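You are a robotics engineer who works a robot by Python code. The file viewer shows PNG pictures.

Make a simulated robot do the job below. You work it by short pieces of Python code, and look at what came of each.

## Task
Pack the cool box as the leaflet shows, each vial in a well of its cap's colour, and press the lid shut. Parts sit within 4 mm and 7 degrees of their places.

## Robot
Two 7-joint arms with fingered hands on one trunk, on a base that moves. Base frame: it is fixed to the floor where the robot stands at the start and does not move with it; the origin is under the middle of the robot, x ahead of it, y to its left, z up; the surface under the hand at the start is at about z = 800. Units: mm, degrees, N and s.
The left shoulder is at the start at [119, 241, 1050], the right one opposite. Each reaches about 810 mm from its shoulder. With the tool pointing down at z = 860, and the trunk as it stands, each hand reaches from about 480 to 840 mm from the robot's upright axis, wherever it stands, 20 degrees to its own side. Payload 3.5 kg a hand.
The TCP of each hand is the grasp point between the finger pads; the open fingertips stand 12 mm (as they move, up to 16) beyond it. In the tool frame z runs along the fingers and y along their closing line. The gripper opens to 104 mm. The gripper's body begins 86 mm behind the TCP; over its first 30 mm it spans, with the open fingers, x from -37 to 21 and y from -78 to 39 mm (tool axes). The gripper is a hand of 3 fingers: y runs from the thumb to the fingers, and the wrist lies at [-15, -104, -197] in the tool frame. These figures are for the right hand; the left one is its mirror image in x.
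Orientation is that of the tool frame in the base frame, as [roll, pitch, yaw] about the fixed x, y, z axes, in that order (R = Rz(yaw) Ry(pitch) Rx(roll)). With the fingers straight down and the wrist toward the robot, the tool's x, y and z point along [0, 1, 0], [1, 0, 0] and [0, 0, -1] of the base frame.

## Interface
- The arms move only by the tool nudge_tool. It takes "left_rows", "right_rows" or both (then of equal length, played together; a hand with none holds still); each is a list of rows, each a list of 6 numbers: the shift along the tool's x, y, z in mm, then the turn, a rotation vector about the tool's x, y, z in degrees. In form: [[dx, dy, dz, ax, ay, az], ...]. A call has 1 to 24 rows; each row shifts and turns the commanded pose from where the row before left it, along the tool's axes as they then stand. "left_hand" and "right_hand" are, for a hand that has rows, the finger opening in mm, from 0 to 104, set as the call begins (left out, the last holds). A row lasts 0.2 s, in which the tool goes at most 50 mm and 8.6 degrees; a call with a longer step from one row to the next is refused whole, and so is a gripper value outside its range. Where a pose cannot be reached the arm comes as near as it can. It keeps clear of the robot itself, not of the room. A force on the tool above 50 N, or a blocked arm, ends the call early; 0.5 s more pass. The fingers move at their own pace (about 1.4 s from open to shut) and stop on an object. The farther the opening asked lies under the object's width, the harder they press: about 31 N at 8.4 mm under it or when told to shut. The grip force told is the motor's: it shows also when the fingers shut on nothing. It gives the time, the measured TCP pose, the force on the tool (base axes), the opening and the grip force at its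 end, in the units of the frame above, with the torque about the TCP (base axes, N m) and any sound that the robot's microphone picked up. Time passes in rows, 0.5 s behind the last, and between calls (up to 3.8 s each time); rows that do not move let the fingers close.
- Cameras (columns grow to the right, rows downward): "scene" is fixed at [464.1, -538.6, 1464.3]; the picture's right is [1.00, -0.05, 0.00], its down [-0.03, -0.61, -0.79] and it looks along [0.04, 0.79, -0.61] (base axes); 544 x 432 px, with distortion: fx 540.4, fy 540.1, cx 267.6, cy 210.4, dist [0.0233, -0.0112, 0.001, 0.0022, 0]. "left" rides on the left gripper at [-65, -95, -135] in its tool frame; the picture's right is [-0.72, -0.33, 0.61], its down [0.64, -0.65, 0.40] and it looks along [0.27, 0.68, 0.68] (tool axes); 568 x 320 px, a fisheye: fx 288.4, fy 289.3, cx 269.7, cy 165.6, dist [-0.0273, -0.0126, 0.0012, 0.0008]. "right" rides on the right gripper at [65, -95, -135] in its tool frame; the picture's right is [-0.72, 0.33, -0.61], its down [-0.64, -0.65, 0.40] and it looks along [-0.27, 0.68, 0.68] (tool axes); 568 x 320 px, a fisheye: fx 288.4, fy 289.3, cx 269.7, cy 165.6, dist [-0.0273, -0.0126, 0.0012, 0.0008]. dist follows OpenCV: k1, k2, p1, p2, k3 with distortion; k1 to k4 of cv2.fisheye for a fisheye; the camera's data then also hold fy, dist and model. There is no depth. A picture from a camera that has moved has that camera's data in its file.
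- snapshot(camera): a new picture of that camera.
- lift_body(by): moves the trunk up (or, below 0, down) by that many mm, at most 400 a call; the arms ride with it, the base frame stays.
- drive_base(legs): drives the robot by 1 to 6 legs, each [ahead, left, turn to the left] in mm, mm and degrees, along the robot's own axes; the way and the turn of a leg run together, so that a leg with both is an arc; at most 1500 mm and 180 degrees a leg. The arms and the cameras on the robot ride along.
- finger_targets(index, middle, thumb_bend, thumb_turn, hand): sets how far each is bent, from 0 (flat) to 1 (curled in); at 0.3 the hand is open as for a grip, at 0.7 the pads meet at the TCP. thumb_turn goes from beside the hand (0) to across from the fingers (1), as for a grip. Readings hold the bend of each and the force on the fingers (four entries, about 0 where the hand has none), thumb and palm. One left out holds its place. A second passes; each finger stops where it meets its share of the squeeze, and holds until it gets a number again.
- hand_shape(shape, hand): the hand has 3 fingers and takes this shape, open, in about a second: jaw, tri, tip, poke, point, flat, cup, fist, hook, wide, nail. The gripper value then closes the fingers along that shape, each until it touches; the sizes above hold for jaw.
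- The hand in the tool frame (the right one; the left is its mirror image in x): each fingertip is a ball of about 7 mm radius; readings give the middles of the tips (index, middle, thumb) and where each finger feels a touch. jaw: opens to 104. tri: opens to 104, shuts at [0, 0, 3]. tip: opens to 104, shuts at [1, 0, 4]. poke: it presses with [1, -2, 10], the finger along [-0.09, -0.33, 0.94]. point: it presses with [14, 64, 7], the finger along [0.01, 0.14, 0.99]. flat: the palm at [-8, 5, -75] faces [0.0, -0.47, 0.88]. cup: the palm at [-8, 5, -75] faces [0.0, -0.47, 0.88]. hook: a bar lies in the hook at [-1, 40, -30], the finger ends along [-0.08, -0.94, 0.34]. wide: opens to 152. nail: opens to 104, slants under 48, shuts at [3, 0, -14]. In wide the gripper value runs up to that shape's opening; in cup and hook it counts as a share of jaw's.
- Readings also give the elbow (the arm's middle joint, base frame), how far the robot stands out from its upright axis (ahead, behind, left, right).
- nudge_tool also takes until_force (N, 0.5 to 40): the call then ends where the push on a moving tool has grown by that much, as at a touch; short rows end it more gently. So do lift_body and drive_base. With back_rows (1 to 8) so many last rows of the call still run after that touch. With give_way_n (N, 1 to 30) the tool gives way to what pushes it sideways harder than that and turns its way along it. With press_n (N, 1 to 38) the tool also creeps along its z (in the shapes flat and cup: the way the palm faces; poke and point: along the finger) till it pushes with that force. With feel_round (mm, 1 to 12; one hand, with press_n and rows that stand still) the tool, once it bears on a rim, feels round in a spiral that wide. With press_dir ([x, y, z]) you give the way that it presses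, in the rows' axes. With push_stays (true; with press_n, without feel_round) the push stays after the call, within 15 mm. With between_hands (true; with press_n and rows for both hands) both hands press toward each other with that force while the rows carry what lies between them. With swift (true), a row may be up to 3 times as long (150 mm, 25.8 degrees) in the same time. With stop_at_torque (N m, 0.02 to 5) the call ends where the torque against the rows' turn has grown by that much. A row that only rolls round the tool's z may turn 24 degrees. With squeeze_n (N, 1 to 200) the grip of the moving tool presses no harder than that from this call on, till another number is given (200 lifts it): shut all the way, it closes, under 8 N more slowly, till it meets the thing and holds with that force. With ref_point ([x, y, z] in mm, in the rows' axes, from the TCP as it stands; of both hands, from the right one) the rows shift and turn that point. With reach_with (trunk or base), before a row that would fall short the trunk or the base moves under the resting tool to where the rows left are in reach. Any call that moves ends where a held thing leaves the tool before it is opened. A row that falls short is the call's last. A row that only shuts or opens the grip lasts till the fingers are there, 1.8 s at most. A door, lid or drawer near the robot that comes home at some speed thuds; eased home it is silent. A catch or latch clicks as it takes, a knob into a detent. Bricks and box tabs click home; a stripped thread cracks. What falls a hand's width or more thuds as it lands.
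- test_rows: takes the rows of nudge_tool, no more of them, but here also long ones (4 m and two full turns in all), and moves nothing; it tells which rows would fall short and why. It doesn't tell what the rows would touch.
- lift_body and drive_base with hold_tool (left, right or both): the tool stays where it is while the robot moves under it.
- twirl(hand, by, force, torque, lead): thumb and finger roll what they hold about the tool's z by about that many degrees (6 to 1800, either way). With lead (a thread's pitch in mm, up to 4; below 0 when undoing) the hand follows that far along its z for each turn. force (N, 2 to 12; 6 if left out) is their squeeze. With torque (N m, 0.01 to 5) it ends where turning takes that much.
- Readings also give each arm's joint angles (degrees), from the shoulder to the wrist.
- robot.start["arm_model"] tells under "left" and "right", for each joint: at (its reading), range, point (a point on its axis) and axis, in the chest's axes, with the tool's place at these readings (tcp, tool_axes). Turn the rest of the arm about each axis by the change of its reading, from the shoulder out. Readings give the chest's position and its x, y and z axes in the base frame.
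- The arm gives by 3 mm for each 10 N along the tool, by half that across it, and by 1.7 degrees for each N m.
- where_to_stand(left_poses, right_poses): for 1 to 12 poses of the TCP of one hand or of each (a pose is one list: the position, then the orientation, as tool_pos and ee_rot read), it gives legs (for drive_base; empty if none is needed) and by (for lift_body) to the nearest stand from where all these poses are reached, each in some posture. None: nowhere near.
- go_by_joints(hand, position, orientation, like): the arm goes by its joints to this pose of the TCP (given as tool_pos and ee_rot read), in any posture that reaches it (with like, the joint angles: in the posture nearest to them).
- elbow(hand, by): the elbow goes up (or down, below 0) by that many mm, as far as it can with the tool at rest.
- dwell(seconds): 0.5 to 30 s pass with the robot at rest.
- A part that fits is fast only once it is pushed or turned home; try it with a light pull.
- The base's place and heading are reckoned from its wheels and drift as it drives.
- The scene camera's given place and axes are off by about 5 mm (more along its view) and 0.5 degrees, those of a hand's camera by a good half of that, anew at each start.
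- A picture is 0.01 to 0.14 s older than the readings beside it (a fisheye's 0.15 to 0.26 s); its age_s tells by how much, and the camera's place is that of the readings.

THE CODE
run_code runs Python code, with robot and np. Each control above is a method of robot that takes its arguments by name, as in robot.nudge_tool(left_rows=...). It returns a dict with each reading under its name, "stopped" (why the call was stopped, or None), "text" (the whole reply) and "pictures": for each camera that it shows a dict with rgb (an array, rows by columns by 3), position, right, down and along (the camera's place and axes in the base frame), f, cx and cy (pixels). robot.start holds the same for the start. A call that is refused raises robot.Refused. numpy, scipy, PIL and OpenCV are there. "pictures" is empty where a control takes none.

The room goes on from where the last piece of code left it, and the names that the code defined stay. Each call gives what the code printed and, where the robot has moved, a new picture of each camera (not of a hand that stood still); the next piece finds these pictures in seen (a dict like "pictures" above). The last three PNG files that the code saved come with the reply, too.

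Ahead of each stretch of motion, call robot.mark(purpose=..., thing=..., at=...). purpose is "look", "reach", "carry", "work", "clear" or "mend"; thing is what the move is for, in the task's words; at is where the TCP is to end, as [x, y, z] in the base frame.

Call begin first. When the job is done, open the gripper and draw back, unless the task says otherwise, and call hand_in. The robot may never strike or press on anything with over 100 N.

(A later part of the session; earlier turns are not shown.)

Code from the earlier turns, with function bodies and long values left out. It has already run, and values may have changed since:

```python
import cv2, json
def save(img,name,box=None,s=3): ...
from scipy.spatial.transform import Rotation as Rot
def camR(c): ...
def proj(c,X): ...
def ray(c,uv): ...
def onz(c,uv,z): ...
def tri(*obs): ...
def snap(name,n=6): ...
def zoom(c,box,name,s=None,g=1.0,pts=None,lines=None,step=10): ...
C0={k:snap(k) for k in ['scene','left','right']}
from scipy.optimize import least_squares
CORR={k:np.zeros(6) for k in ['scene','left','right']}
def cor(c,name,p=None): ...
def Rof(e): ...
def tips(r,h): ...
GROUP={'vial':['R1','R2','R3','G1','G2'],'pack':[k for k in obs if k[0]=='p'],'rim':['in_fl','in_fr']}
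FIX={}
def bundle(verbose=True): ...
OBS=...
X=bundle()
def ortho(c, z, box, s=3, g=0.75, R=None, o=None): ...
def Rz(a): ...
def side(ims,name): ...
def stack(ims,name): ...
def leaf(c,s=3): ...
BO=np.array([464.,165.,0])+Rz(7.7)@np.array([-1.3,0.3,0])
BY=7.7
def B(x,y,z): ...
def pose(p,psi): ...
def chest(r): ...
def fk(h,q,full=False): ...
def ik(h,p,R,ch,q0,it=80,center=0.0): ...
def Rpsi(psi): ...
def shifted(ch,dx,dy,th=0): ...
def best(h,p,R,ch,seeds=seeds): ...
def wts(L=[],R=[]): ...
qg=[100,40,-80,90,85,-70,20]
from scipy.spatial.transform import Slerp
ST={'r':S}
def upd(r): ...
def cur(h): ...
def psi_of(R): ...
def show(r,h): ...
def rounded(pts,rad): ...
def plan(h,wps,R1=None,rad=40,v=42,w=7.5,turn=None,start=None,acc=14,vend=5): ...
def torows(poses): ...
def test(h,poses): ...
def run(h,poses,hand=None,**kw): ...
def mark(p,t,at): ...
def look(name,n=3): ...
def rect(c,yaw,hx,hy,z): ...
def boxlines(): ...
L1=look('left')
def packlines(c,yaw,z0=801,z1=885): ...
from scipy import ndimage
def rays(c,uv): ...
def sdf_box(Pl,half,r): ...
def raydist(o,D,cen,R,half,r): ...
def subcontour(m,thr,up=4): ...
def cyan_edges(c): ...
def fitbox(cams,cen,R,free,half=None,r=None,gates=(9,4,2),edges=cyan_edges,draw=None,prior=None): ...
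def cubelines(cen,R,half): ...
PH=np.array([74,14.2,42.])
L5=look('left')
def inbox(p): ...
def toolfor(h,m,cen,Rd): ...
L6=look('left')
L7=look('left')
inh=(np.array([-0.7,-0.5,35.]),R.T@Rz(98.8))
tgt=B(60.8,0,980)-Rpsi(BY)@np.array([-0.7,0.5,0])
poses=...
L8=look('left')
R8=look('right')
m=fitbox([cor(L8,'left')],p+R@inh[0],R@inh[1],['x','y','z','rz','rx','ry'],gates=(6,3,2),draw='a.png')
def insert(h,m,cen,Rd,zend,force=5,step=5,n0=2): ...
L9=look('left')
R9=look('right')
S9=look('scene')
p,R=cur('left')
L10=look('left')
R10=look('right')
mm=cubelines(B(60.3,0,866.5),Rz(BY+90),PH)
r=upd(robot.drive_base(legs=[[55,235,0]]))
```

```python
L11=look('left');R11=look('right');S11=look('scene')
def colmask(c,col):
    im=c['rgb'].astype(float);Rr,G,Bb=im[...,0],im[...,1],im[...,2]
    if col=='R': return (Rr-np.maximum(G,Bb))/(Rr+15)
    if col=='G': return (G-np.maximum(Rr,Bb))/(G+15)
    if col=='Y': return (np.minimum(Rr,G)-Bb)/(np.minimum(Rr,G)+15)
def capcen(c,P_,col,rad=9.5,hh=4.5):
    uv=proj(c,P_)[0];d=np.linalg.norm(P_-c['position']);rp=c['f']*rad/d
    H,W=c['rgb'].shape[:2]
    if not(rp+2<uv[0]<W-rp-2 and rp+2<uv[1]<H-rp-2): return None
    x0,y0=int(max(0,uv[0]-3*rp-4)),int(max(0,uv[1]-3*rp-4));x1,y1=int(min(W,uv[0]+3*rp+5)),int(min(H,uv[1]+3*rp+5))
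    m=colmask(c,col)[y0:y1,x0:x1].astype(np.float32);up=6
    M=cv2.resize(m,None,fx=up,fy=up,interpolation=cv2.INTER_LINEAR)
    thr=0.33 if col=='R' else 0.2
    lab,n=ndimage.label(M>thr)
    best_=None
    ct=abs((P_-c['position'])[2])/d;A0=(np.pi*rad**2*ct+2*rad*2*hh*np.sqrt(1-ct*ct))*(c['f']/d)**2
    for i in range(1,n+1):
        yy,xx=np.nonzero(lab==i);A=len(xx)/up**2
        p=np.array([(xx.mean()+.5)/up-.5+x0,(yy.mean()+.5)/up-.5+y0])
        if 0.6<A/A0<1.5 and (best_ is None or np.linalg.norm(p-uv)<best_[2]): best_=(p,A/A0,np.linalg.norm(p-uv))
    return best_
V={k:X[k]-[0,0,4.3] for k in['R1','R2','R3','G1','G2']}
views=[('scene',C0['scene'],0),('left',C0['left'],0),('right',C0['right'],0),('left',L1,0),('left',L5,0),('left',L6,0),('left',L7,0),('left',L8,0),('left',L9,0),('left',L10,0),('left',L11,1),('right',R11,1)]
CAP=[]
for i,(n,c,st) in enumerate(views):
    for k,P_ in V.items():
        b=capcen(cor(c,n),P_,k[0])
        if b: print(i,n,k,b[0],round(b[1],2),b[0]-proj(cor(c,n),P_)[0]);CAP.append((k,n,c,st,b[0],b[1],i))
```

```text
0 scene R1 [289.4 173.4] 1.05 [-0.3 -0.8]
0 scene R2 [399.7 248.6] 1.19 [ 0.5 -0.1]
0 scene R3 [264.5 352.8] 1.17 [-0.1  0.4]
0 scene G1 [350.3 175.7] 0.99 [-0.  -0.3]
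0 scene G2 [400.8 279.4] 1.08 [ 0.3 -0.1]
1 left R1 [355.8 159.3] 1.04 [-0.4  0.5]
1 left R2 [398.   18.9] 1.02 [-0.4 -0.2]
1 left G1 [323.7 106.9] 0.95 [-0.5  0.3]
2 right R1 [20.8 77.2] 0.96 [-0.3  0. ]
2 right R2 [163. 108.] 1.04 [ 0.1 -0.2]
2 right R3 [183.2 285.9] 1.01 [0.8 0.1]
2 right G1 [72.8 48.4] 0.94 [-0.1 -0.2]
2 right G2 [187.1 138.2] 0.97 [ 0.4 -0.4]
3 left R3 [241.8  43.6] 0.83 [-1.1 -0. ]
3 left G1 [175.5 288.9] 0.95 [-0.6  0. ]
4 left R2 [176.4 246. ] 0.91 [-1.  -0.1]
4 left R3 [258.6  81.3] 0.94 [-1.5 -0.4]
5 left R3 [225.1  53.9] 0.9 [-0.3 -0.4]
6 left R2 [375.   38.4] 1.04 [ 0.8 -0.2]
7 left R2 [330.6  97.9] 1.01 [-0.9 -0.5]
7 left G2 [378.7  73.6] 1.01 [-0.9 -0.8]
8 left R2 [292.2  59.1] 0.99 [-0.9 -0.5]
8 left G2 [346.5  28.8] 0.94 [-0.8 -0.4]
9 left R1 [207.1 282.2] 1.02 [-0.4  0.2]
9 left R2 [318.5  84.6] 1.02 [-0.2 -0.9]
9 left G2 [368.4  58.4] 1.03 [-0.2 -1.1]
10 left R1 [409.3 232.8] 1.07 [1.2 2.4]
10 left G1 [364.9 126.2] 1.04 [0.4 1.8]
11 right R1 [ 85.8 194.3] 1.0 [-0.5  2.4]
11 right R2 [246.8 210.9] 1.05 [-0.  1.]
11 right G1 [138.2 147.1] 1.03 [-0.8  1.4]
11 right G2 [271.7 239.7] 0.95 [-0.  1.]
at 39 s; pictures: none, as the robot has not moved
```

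```python
def xf(c,d,piv=np.array([500.,250,0])):
    c=dict(c);R=Rz(d[2]);c['position']=R@(c['position']-piv)+piv+[d[0],d[1],0]
    for k in('right','down','along'): c[k]=R@c[k]
    return c
cams=['scene','left','right']
pn=sorted({o[0] for o in OBS if o[0] not in FIX and o[0] not in V})
OB2=[o for o in OBS if o[0] not in V]
vn=list(V)
sig={'scene':np.array([.4,.4,.4,3.5,3.5,6]),'left':np.array([.22,.22,.22,2,2,2.5]),'right':np.array([.22,.22,.22,2,2,2.5])}
x0=np.concatenate([CORR[c] for c in cams]+[np.zeros(3)]+[V[k][:2] for k in vn]+[[850.4]]+[X[n] for n in pn])
def unpack(x):
    p={c:x[6*i:6*i+6] for i,c in enumerate(cams)};d=x[18:21]
    Vv={k:np.r_[x[21+2*i:23+2*i],x[31]] for i,k in enumerate(vn)}
    XX={n:x[32+3*i:35+3*i] for i,n in enumerate(pn)};XX.update(FIX)
    return p,d,Vv,XX
def f(x):
    p,d,Vv,XX=unpack(x);r=[p[c]/sig[c] for c in cams]
    for n,c,cam,uv,s in OB2: r.append((proj(cor(cam,c,p[c]),XX[n])[0]-uv)/s)
    for k,n,cam,st,uv,ar,i in CAP:
        cc=cor(cam,n,p[n]);cc=xf(cc,d) if st else cc
        r.append((proj(cc,Vv[k])[0]-uv)/(0.35 if i<3 else 0.6))
    for g in('pack','rim'):
        z=np.array([XX[n][2] for n in GROUP[g]]);r.append((z-z.mean())/0.7)
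    return np.concatenate(r)
s=least_squares(f,x0,loss='soft_l1',f_scale=1.5)
p_,d_,V_,X_=unpack(s.x)
for c in cams: print(c,np.round(CORR[c],2).tolist(),np.round(p_[c],2).tolist())
print('drift',np.round(d_,2).tolist());print(V_);print(V);print({k:X_[k]-X[k] for k in ['in_fl','in_fr','LG','pB_1','pB_3','pC_1']})
for k,n,cam,st,uv,ar,i in CAP:
    cc=cor(cam,n,p_[n]);cc=xf(cc,d_) if st else cc;print(i,k,proj(cc,V_[k])[0]-uv,end='; ')
```

```text
scene [-0.05, -0.2, -0.12, -2.79, 4.3, 5.24] [0.03, -0.13, -0.0, -1.67, 3.63, 5.26]
left [0.37, 0.17, 0.1, -1.36, 3.67, 2.14] [0.41, 0.03, 0.14, -1.59, 3.46, 2.0]
right [0.06, -0.17, 0.06, 0.62, 0.74, 0.77] [0.08, -0.19, 0.08, 0.62, 0.51, 0.63]
drift [2.28, 0.79, -0.02]
{'R1': array([556.6, 357.3, 850.6]), 'R2': array([720.8, 124.8, 850.6]), 'R3': array([484.6, -74.3, 850.6]), 'G1': array([676.9, 344.2, 850.6]), 'G2': array([705.1,  53.8, 850.6])}
{'R1': array([557.3, 357.2, 850.4]), 'R2': array([720.2, 125.1, 850.4]), 'R3': array([484.1, -72.9, 850.4]), 'G1': array([677.3, 343.8, 850.4]), 'G2': array([704.1,  54.1, 850.4])}
{'in_fl': array([-0.1, -0.4, -0. ]), 'in_fr': array([ 0.1, -0.4, -0. ]), 'LG': array([-0.2, -0.4, -0. ]), 'pB_1': array([ 0.4, -0.2, -0.2]), 'pB_3': array([ 0.4, -0. , -0.1]), 'pC_1': array([-0.4, -0.5, -0.1])}
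0 R1 [0.1 0.3]; 0 R2 [-0.2  0.1]; 0 R3 [ 0.  -0.1]; 0 G1 [-0.  -0.2]; 0 G2 [0.1 0.1]; 1 R1 [-0.  -0.2]; 1 R2 [-0.1  0. ]; 1 G1 [-0.1 -0.1]; 2 R1 [-0.  0.]; 2 R2 [0.2 0.1]; 2 R3 [0.1 0. ]; 2 G1 [-0.2  0.1]; 2 G2 [-0.   0.1]; 3 R3 [ 0.3 -0.3]; 3 G1 [0.1 0. ]; 4 R2 [ 0.2 -0.1]; 4 R3 [0.5 0.1]; 5 R3 [-0.5  0.1]; 6 R2 [-1.3 -0.2]; 7 R2 [0.4 0.1]; 7 G2 [0.2 0.2]; 8 R2 [ 0.5 -0. ]; 8 G2 [ 0.2 -0.1]; 9 R1 [-0.2  0.1]; 9 R2 [-0.3  0.4]; 9 G2 [-0.5  0.6]; 10 R1 [0.3 0.2]; 10 G1 [ 0.4 -0.3]; 11 R1 [-0.4 -0.8]; 11 R2 [0.1 0. ]; 11 G1 [-0.  -0.3]; 11 G2 [ 0.1 -0.2];
at 39 s; pictures: none, as the robot has not moved
```

```python
for c in cams: CORR[c]=p_[c].copy()
SH=-np.array([d_[0],d_[1],0])
V={k:v+SH for k,v in V_.items()}
BO=BO+SH+[0,-0.3,0]
def old(c,n):
    c=cor(c,n);c['position']=c['position']+SH;return c
def K(c,n): return old(c,n) if n=='scene' else cor(c,n)
mC=fitbox([K(S11,'scene'),old(C0['right'],'right'),K(L11,'left'),old(C0['left'],'left')],np.array([675,537,843]),Rz(98.5),['x','y','rz'],gates=(6,3,2),draw='a.png')
mB=fitbox([K(S11,'scene'),old(C0['right'],'right'),old(L8,'left'),old(L10,'left')],np.array([653,-18,843]),Rz(8.3),['x','y','rz'],gates=(6,3,2),draw='b.png')
zoom(K(R11,'right'),(70,0,160,90),'c.png',g=0.7,step=5)
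print(BO)
```

```text
fit [673.3 534.3 843. ] rpy [ 0.   0.  98.2] half [74.  14.2 42. ] n [69, 39, 40, 35] med 0.2
fit [652.  -18.5 843. ] rpy [0.  0.  8.1] half [74.  14.2 42. ] n [139, 74, 150, 139] med 0.45
[460.4 164.    0. ]
at 39 s; pictures: t.png, b.png, c.png
```

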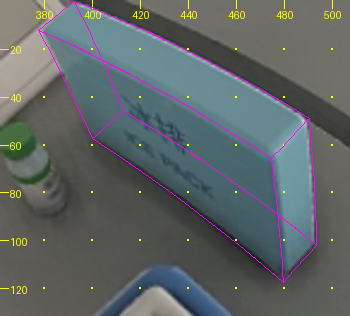

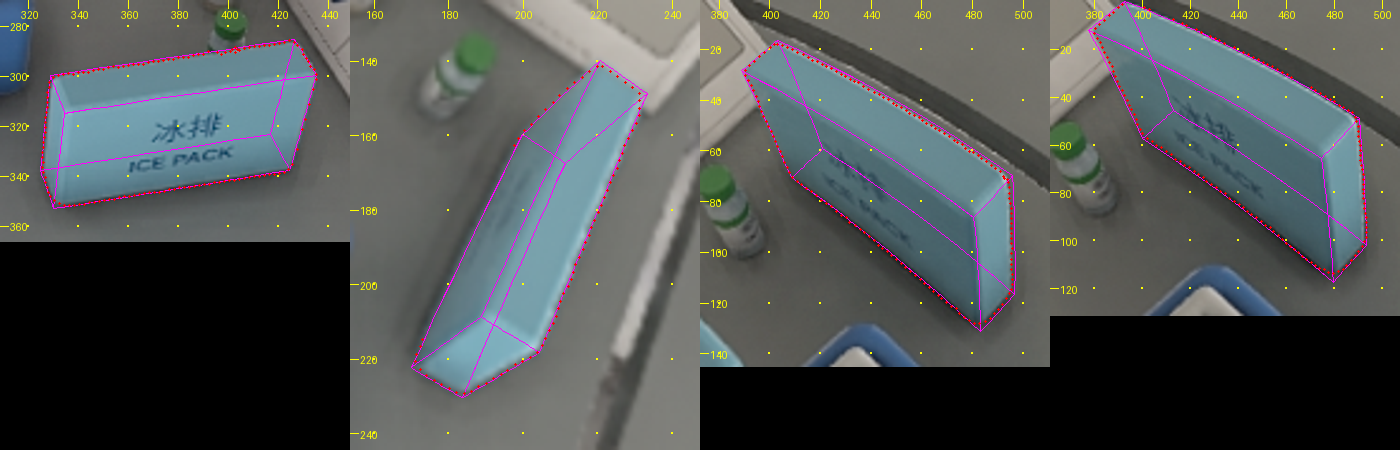

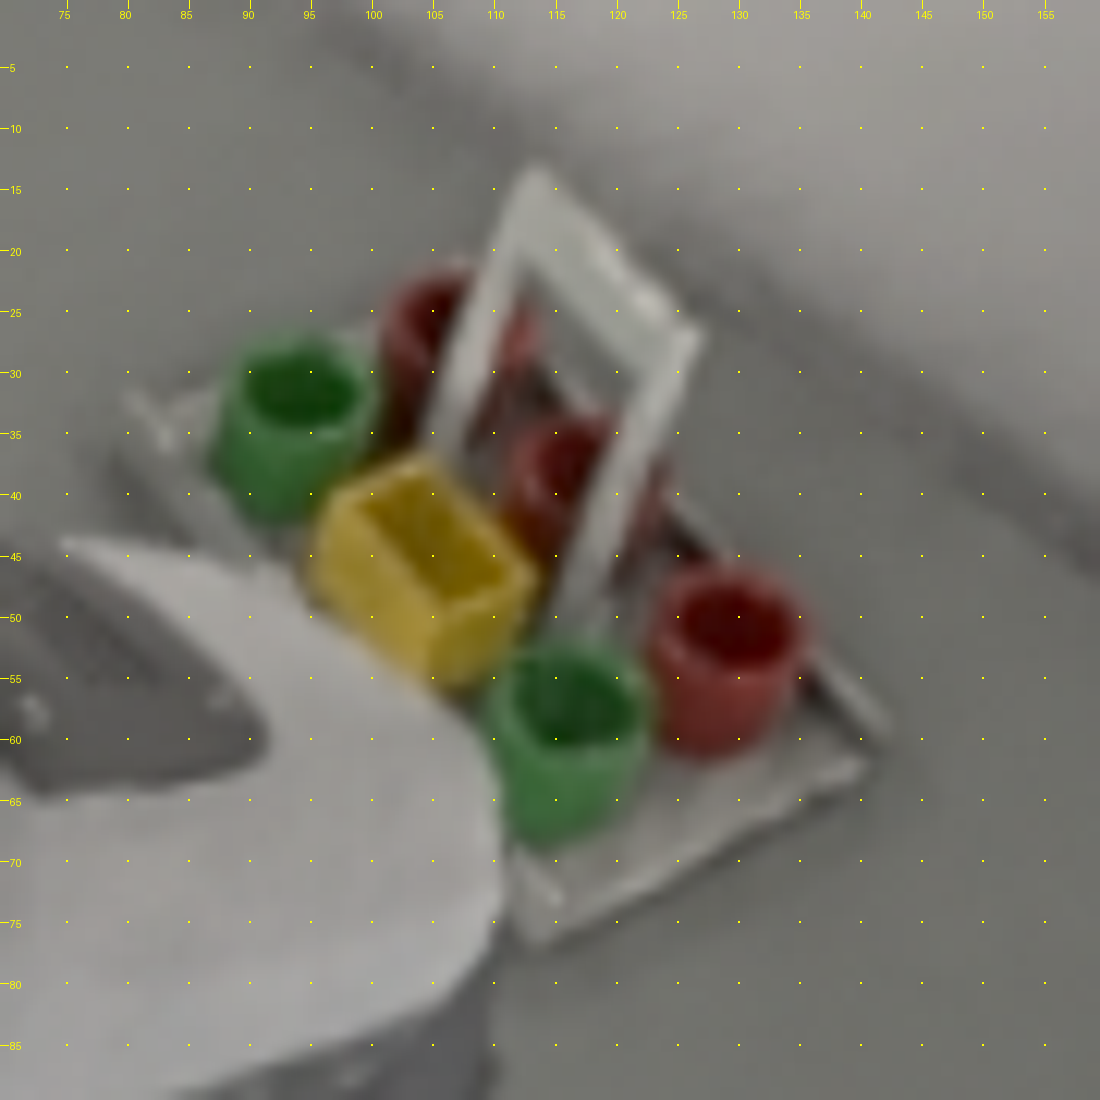

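```python
PB=np.array([652.0,-18.5,878.]);psiB=98.1
ch=chest(ST['r']);q0=np.array(ST['r']['right_joint angles'])
for zz in (980,):
    qt,e=ik('right',[PB[0],PB[1],zz],Rpsi(psiB),ch,qg,center=0.5);print(qt,e)
    a_=cur('right')[0];b_=np.array([PB[0],PB[1],zz])
    for t in np.linspace(0,1,11):
        q=q0*(1-t)+qt*t;p,R,pts,_=fk('right',q,True);P_=ch[1]@p+ch[0]
        u_=(b_-a_)/np.linalg.norm(b_-a_);w_=P_-a_
        print(P_,'wrist',ch[1]@pts[5]+ch[0],'elbow',ch[1]@pts[3]+ch[0],round(np.linalg.norm(w_-u_*(w_@u_))))
test('right',plan('right',[[PB[0],PB[1],950],PB],Rpsi(psiB),turn=(0,1)))
```

```text
[ 111.5   38.6  -71.9   56.6  118.7 -100.7  -70.4] 5.145214345910641e-11
[ 524.4  222.8 1126.5] wrist [ 419.9  207.7 1323.7] elbow [ 436.1  -40.  1194.4] 1
[ 477.1  289.5 1124.4] wrist [ 458.   188.2 1323. ] elbow [ 439.5  -53.9 1183.8] 43
[ 439.4  338.7 1189.1] wrist [ 495.1  165.1 1318.6] elbow [ 441.8  -67.7 1172.8] 26
[ 457.2  349.6 1298.2] wrist [ 530.5  138.6 1310.8] elbow [ 443.   -81.4 1161.7] 82
[ 546.4  309.9 1396.4] wrist [ 563.6  108.9 1299.6] elbow [ 443.2  -95.  1150.4] 213
[ 679.7  226.3 1427.1] wrist [ 593.8   76.3 1285.2] elbow [ 442.4 -108.3 1139.1] 327
[ 802.2  125.8 1366.6] wrist [ 620.3   40.9 1267.8] elbow [ 440.5 -121.5 1127.8] 371
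[ 862.9   42.2 1238.6] wrist [ 642.9    3.2 1247.9] elbow [ 437.5 -134.4 1116.7] 329
[ 842.4   -3.1 1099.4] wrist [ 660.8  -36.4 1225.8] elbow [ 433.5 -147.  1105.8] 225
[ 758.8  -14.3 1005. ] wrist [ 673.8  -77.6 1202.1] elbow [ 428.5 -159.4 1095.1] 106
[652.  -18.5 979.9] wrist [ 681.6 -119.9 1177.1] elbow [ 422.5 -171.4 1084.9] 0
18 rows: right hand would fall short: row 9, 10, 11, 12, 13, 14, 15 (row 9: joint 7 at its end (1 is at the shoulder); short by 16.0 mm and 6.0 degrees; another posture of the arm reaches the last pose; with reach_with the robot looks for a place from which the rows are in reach)
right fingertips at the last pose, as now bent (base frame): [[638.0, 37.0, 874.0], [655.0, 40.0, 873.0], [661.0, -78.0, 875.0]]
at 39 s; pictures: scene
```

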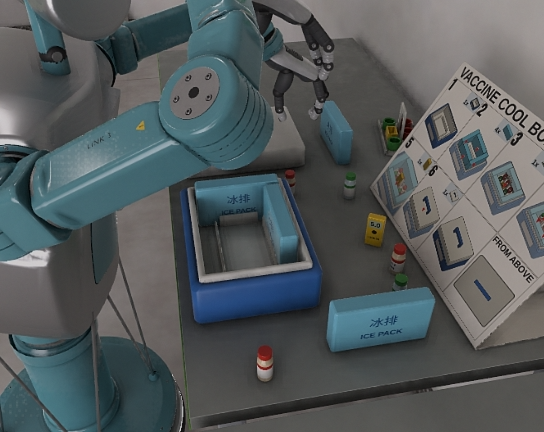

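```python
hov=np.array([615.,-20,1020])
qt,e=ik('right',hov,Rpsi(psiB),ch,qg,center=0.5);print(qt,e)
mark('reach','ice pack',PB)
try:
    r=upd(robot.go_by_joints(hand='right',position=list(map(float,hov)),orientation=pose(hov,psiB)[3:],like=list(map(float,qt))));show(r,'right')
except robot.Refused as ex: print('refused',ex)
```

```text
[ 115.6   44.3  -72.1   67.3  123.1 -101.3  -62.7] 4.36459591316878e-12
t=45.4 stop=None right p=[ 614.5  -19.6 1019.4] psi=98.2 rot=[-179.9, 0.1, -171.8] F=[1.2, -0.1, 0.6] T=[0.03, 0.01, -0.01] w=103.6 gf=0.0
   tips [[5.7, 58.2, 2.2], [-11.3, 58.8, 3.9], [0.1, -59.1, 2.3]] ff [0.0, 0.1, 0.0, 0.0, 0.0, 0.1] q [113.1, 43.9, -67.5, 67.9, 120.5, -102.7, -61.4] elbow [405.2, -193.9, 1094.4] chest [150.5, 234.9, 1057.8] base [53.5, 232.3, 0.2]
at 45 s; pictures: scene, right
```

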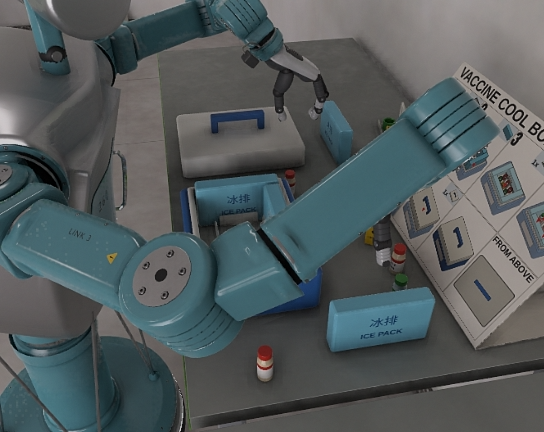

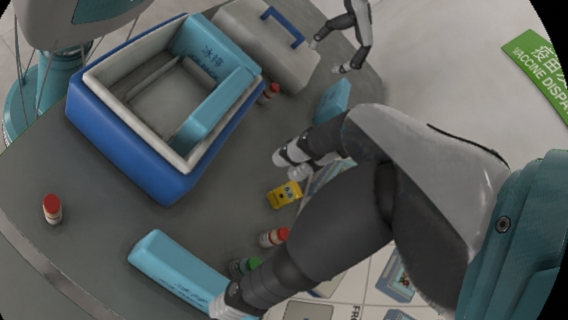

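```python
R12=look('right');L12=look('left');S12=look('scene')
def capcheck(c,n,keys=None):
    for k in keys or V:
        b=capcen(K(c,n),V[k],k[0])
        if b: print(n,k,round(b[1],2),'px',b[0]-proj(K(c,n),V[k])[0],'mm',onz(K(c,n),b[0],V[k][2])-V[k])
capcheck(R12,'right');capcheck(L12,'left');capcheck(S12,'scene')
m=fitbox([K(R12,'right')],mB[0],mB[1],['x','y','rz'],gates=(6,3,2),draw='b.png')
ortho(K(R12,'right'),888,(-105,105,-140,140),4,R=Rz(BY),o=BO).save('a.png')
```

```text
right R1 0.97 px [0.9 0.3] mm [1.7 1.7 0. ]
right R2 0.91 px [1.  0.2] mm [1.6 1.  0. ]
right R3 1.04 px [2.5 2.3] mm [3.7 0.7 0. ]
right G2 0.75 px [ 1.2 -0.6] mm [1.  1.8 0. ]
left R1 1.07 px [ 1.2 -0.7] mm [-0.1 -1.2  0. ]
left G1 1.03 px [ 0.6 -0.7] mm [ 0.3 -1.   0. ]
scene R1 1.03 px [ 0.  -0.1] mm [0.1 0.5 0. ]
scene R2 1.17 px [ 0.2 -0. ] mm [0.3 0.1 0. ]
scene R3 1.17 px [-0.1  0.1] mm [-0.1 -0.1  0. ]
scene G2 1.08 px [-0.1  0. ] mm [-0.2 -0.   0. ]
fit [655.2 -18.8 843. ] rpy [0.  0.  6.6] half [74.  14.2 42. ] n [94] med 0.5
at 45 s; pictures: t.png, b.png, a.png
```

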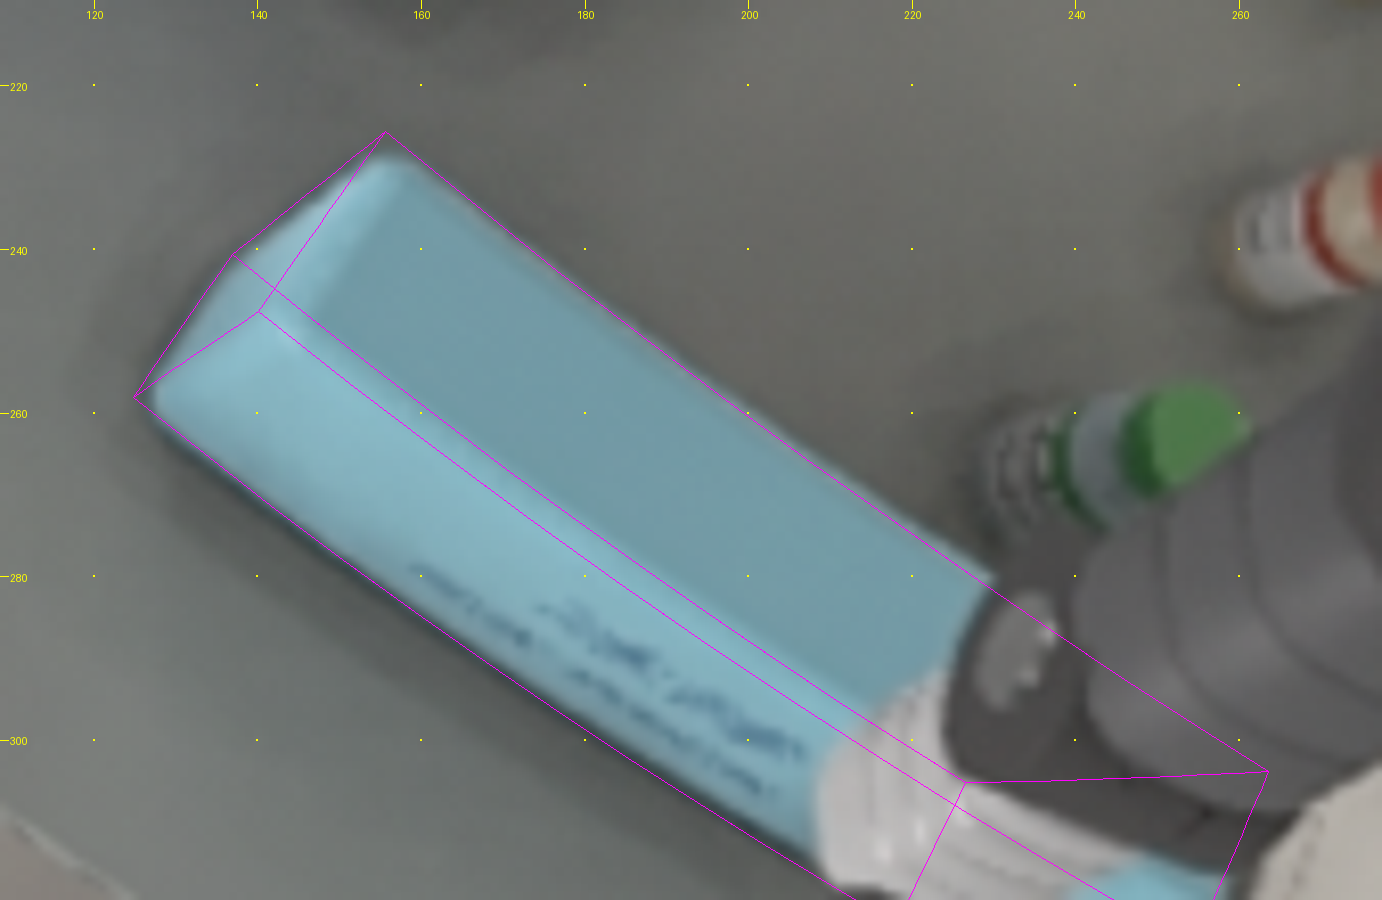

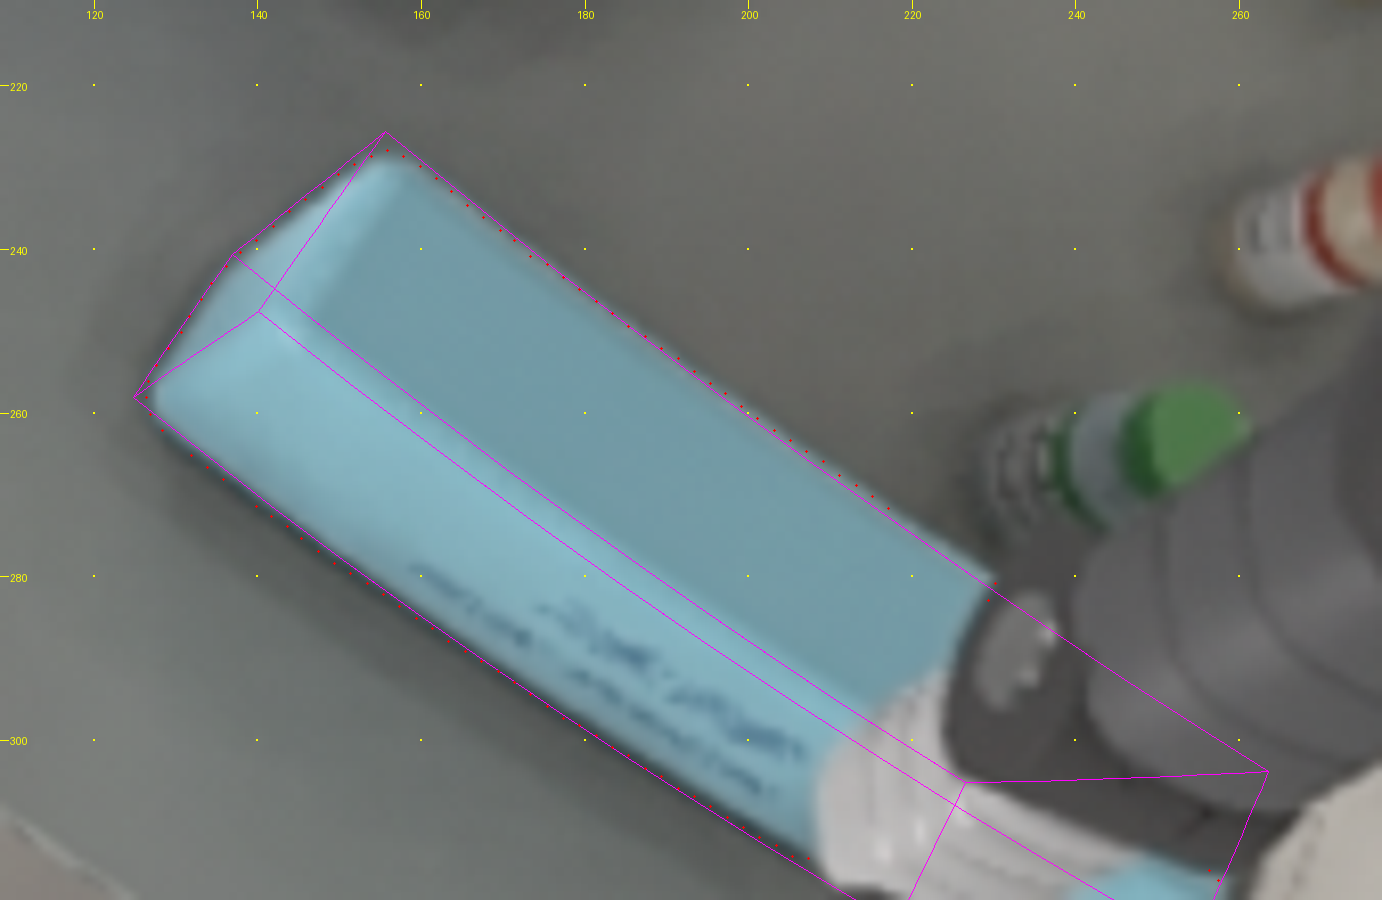

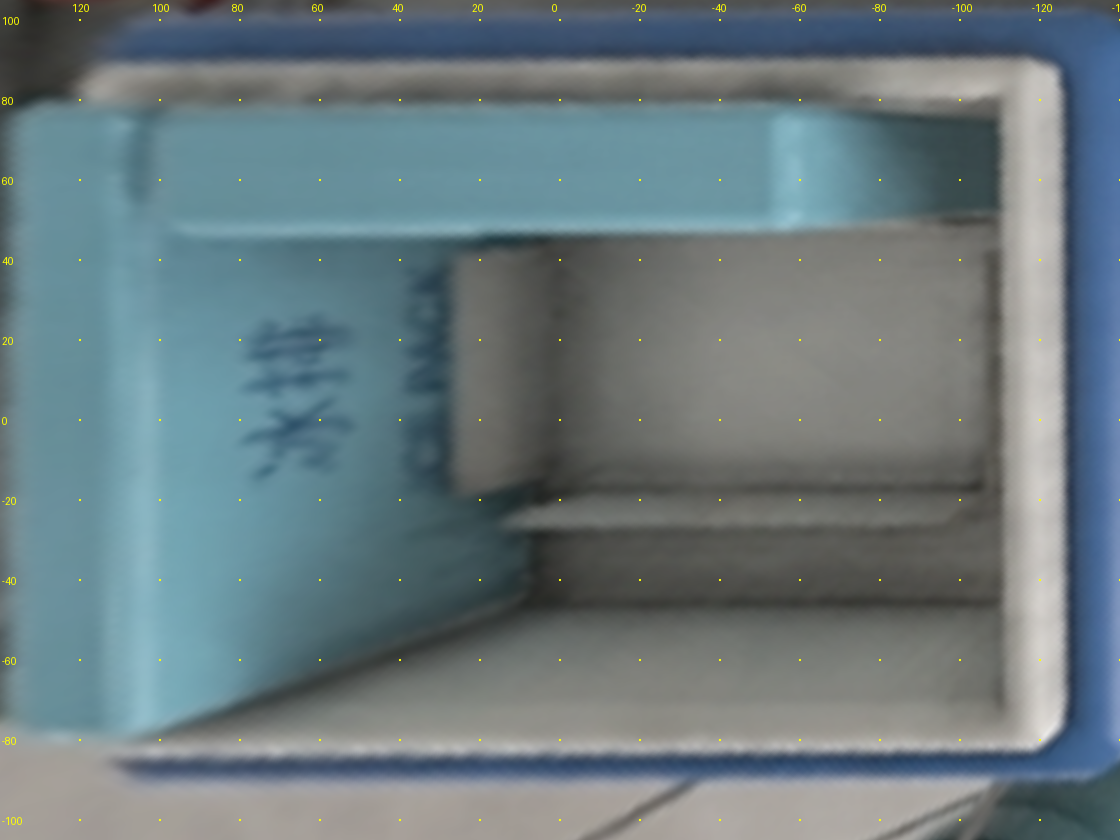

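```python
PB=np.array([653.5,-18.0,878.]);psiB=97.8
poses=plan('right',[PB+[0,0,60],PB],Rpsi(psiB),rad=30,v=32,acc=10,vend=3)
r=run('right',torows(poses)+[[0]*6],hand=50)
R13=look('right');p,R=cur('right')
m=fitbox([K(R13,'right')],mB[0],mB[1],['x','y','rz'],gates=(6,3,2),draw='b.png');print(R.T@(m[0]-p))
capcheck(R13,'right')
```

```text
t=47.3 stop=None right p=[654.  -17.4 878.3] psi=98.1 rot=[-179.9, 0.1, -171.9] F=[-0.8, -0.3, 0.1] T=[-0.01, 0.0, 0.02] w=49.0 gf=0.1
   tips [[5.5, 32.1, 4.1], [-11.3, 31.5, 4.5], [-0.1, -32.9, 2.8]] ff [0.0, 0.0, 0.1, 0.0, 0.0, 0.0] q [98.6, 41.8, -70.4, 63.2, 114.4, -91.4, -74.5] elbow [413.7, -184.3, 1033.2] chest [150.7, 234.8, 1057.6] base [53.5, 232.3, 0.2]
   >> right joints allow a turn about the tool's z of: [250.0, -40.0]
fit [656.  -21.2 843. ] rpy [0.  0.  7.9] half [74.  14.2 42. ] n [222] med 0.2
[-1.4 -4.  35.3]
right R1 0.81 px [-0.3  2.3] mm [ 3.6 -9.6  0. ]
right R3 1.04 px [0.9 6.8] mm [ 5.5 -1.8  0. ]
right G1 0.79 px [-0.5  2.3] mm [ 1.2 -9.4  0. ]
at 47 s; pictures: scene, right, t.png, b.png
```

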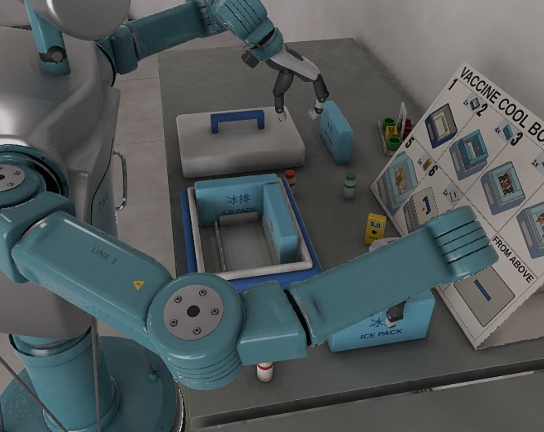

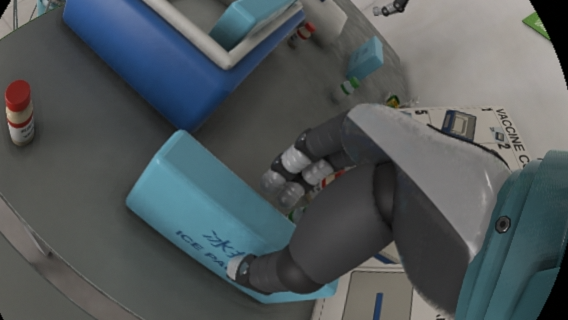

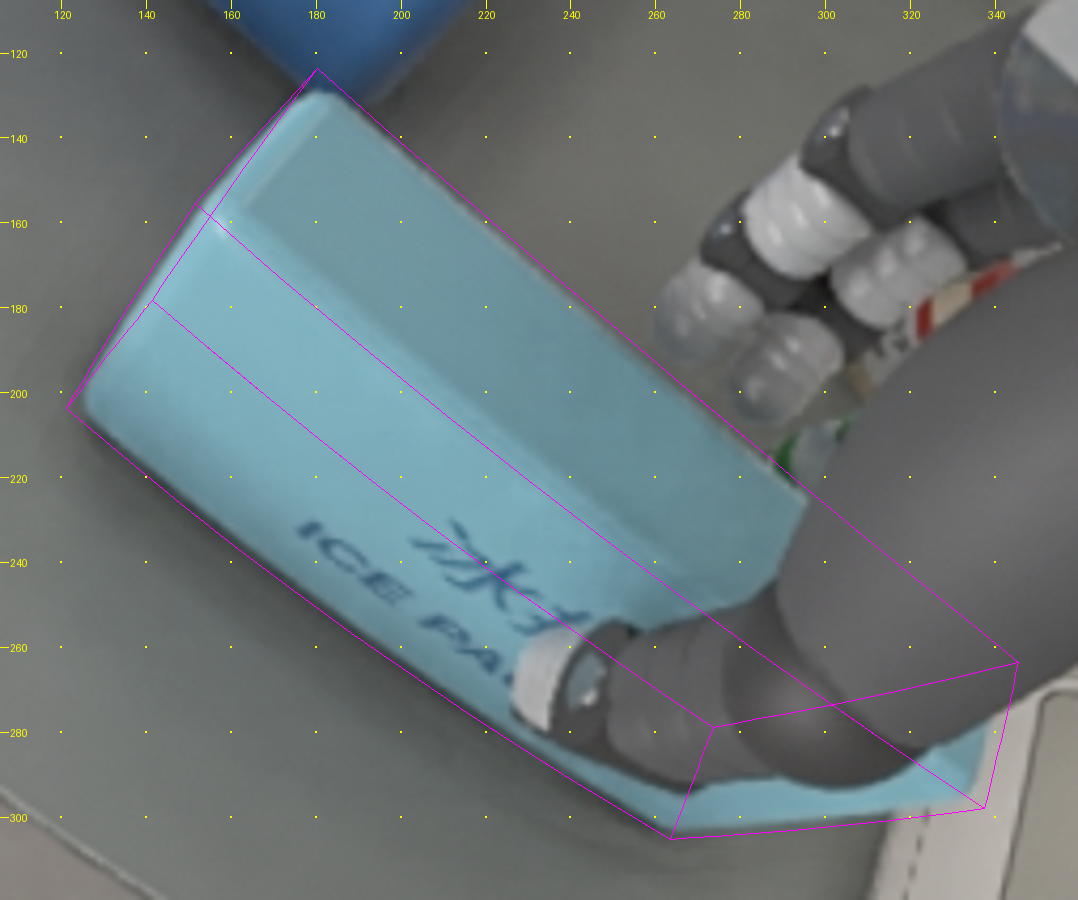

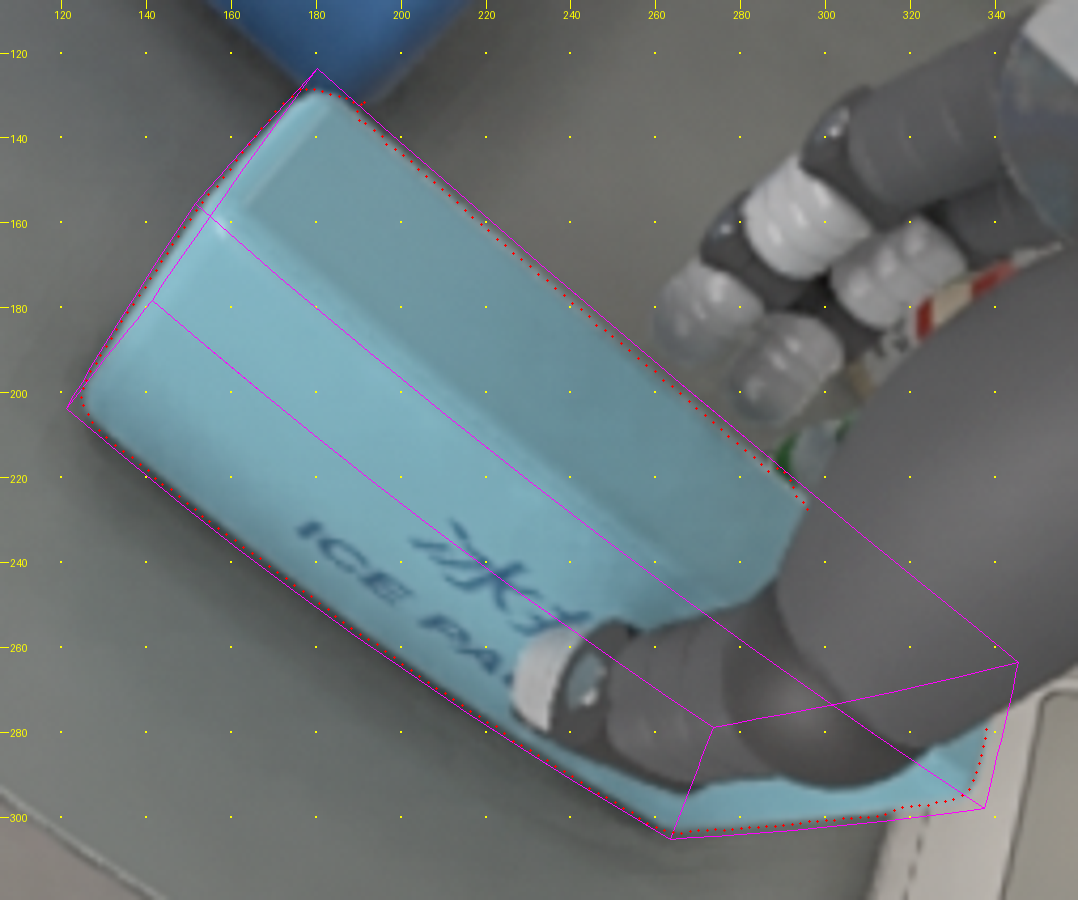

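```python
def addviews(lst):
    for n,c in lst:
        i=max(o[6] for o in CAP)+1
        for k in ACT:
            b=capcen(K(c,n),V[k],k[0])
            if b and b[1]>0.9 and b[1]<1.15: CAP.append((k,n,c,1,b[0],b[1],i))
ACT=list(V)
addviews([('right',R12),('right',R13),('left',L12)])
s=least_squares(f,s.x,loss='soft_l1',f_scale=1.5)
p_,d_,V_,X_=unpack(s.x)
for c in cams: print(c,np.round(CORR[c],2).tolist(),np.round(p_[c],2).tolist())
print('drift',np.round(d_,2).tolist());print(V_)
for k,n,cam,st,uv,ar,i in CAP:
    cc=cor(cam,n,p_[n]);cc=xf(cc,d_) if st else cc;print(i,n[0],k,proj(cc,V_[k])[0]-uv,end='; ')
S13=look('scene');L13=look('left')
zoom(K(S13,'scene'),(330,270,450,360),'a.png',g=0.7,pts=tips(ST['r'],'right'),lines=cubelines(*mB))
zoom(K(R13,'right'),(0,0,400,220),'b.png',g=0.7,pts=list(tips(ST['r'],'right'))+list(V.values()),lines=boxlines())
```

```text
scene [0.03, -0.13, -0.0, -1.67, 3.63, 5.26] [0.01, -0.1, 0.02, -1.0, 4.11, 6.77]
left [0.41, 0.03, 0.14, -1.59, 3.46, 2.0] [0.43, -0.0, 0.13, -1.9, 3.84, 2.76]
right [0.08, -0.19, 0.08, 0.62, 0.51, 0.63] [0.16, -0.1, 0.15, 0.84, -0.57, 0.8]
drift [1.48, 1.9, -0.39]
{'R1': array([556.6, 358. , 850.2]), 'R2': array([720.5, 125.4, 850.2]), 'R3': array([485.1, -73.8, 850.2]), 'G1': array([676.8, 344.5, 850.2]), 'G2': array([704.9,  54.4, 850.2])}
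0 s R1 [0.1 0.2]; 0 s R2 [-0.3  0.1]; 0 s R3 [ 0.1 -0. ]; 0 s G1 [ 0.  -0.1]; 0 s G2 [0.1 0.1]; 1 l R1 [-0.1 -0.1]; 1 l R2 [-0. -0.]; 1 l G1 [-0.  -0.2]; 2 r R1 [0.  0.1]; 2 r R2 [0.2 0.2]; 2 r R3 [ 0.  -0.2]; 2 r G1 [-0.1  0.2]; 2 r G2 [-0.   0.2]; 3 l R3 [ 0.2 -0.4]; 3 l G1 [0.3 0.2]; 4 l R2 [0.3 0. ]; 4 l R3 [0.5 0.1]; 5 l R3 [-0.6  0.1]; 6 l R2 [-1.1 -0.2]; 7 l R2 [0.4 0.1]; 7 l G2 [0.2 0.2]; 8 l R2 [ 0.5 -0. ]; 8 l G2 [ 0.3 -0.2]; 9 l R1 [-0.4  0.3]; 9 l R2 [-0.3  0.5]; 9 l G2 [-0.5  0.6]; 10 l R1 [ 1.  -0.2]; 10 l G1 [ 0.5 -0.5]; 11 r R1 [-0.1 -0.5]; 11 r R2 [ 0.1 -0.6]; 11 r G1 [ 0.1 -0.2]; 11 r G2 [ 0.3 -1. ]; 12 r R1 [-0.6 -0.1]; 12 r R2 [-0.   0.3]; 12 r R3 [-0.8  1.3]; 13 r R3 [ 0.1 -1.4]; 14 l R1 [-0.6  0.3]; 14 l G1 [-0.5  0.6];
at 47 s; pictures: a.png, b.png
```

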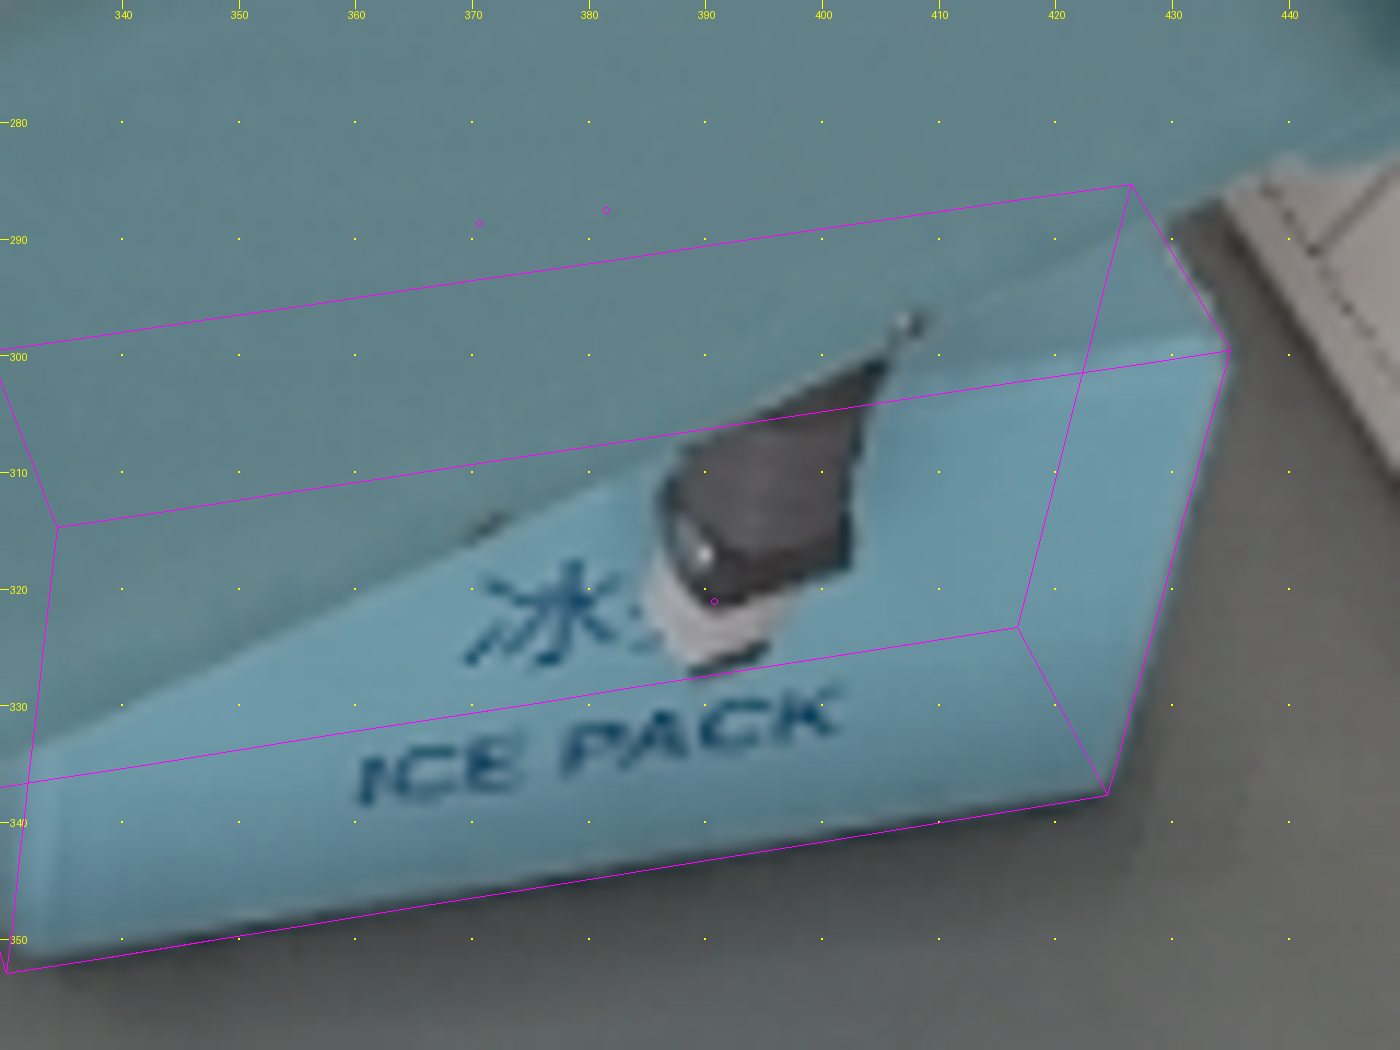

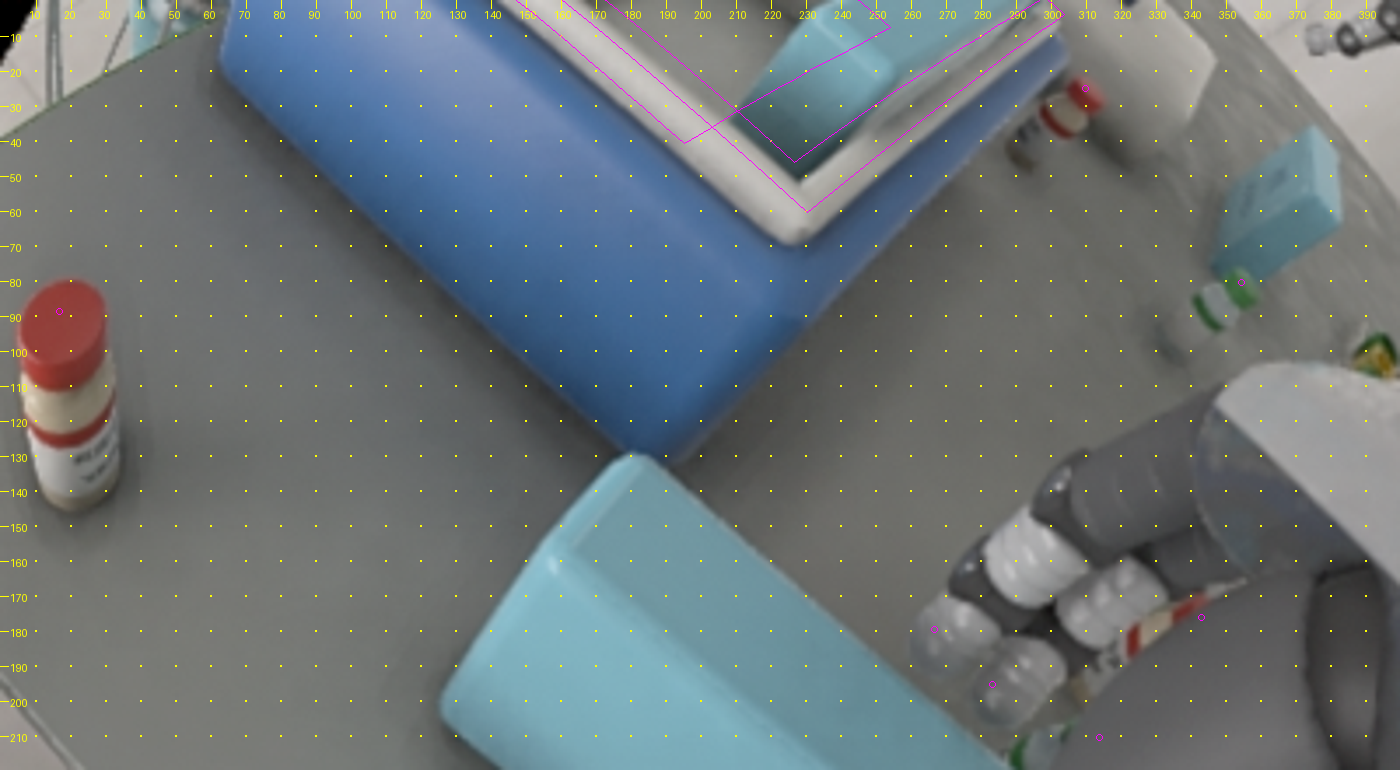

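```python
r=upd(robot.dwell(seconds=0.5));show(r,'right')
R14=look('right');p,R=cur('right')
m=fitbox([K(R14,'right')],mB[0],mB[1],['x','y','rz'],gates=(6,3,2));print(R.T@(m[0]-p))
capcheck(R14,'right')
zoom(K(R14,'right'),(0,0,400,320),'b.png',g=0.7,pts=list(tips(ST['r'],'right'))+list(V.values()),lines=boxlines())
```

```text
t=47.8 stop=None right p=[653.9 -17.6 878.5] psi=98.1 rot=[-179.9, 0.1, -171.9] F=[-0.1, 0.1, 0.2] T=[-0.02, 0.03, 0.01] w=49.1 gf=0.0
   tips [[5.5, 32.1, 4.1], [-11.3, 31.5, 4.5], [-0.1, -32.9, 2.8]] ff [0.0, 0.0, 0.0, 0.1, 0.0, 0.0] q [98.7, 41.8, -70.4, 63.2, 114.4, -91.4, -74.5] elbow [413.7, -184.3, 1033.2] chest [150.7, 234.8, 1057.6] base [53.5, 232.3, 0.2]
fit [655.9 -20.4 843. ] rpy [0.  0.  7.4] half [74.  14.2 42. ] n [224] med 0.36
[-1.5 -3.  35.5]
right R1 0.74 px [0.3 1.5] mm [ 2.7 -4.3  0. ]
right R3 1.06 px [0.7 5. ] mm [ 4.  -1.3  0. ]
right G1 0.79 px [0.4 1.7] mm [ 2.1 -4.   0. ]
at 48 s; pictures: scene, b.png
```

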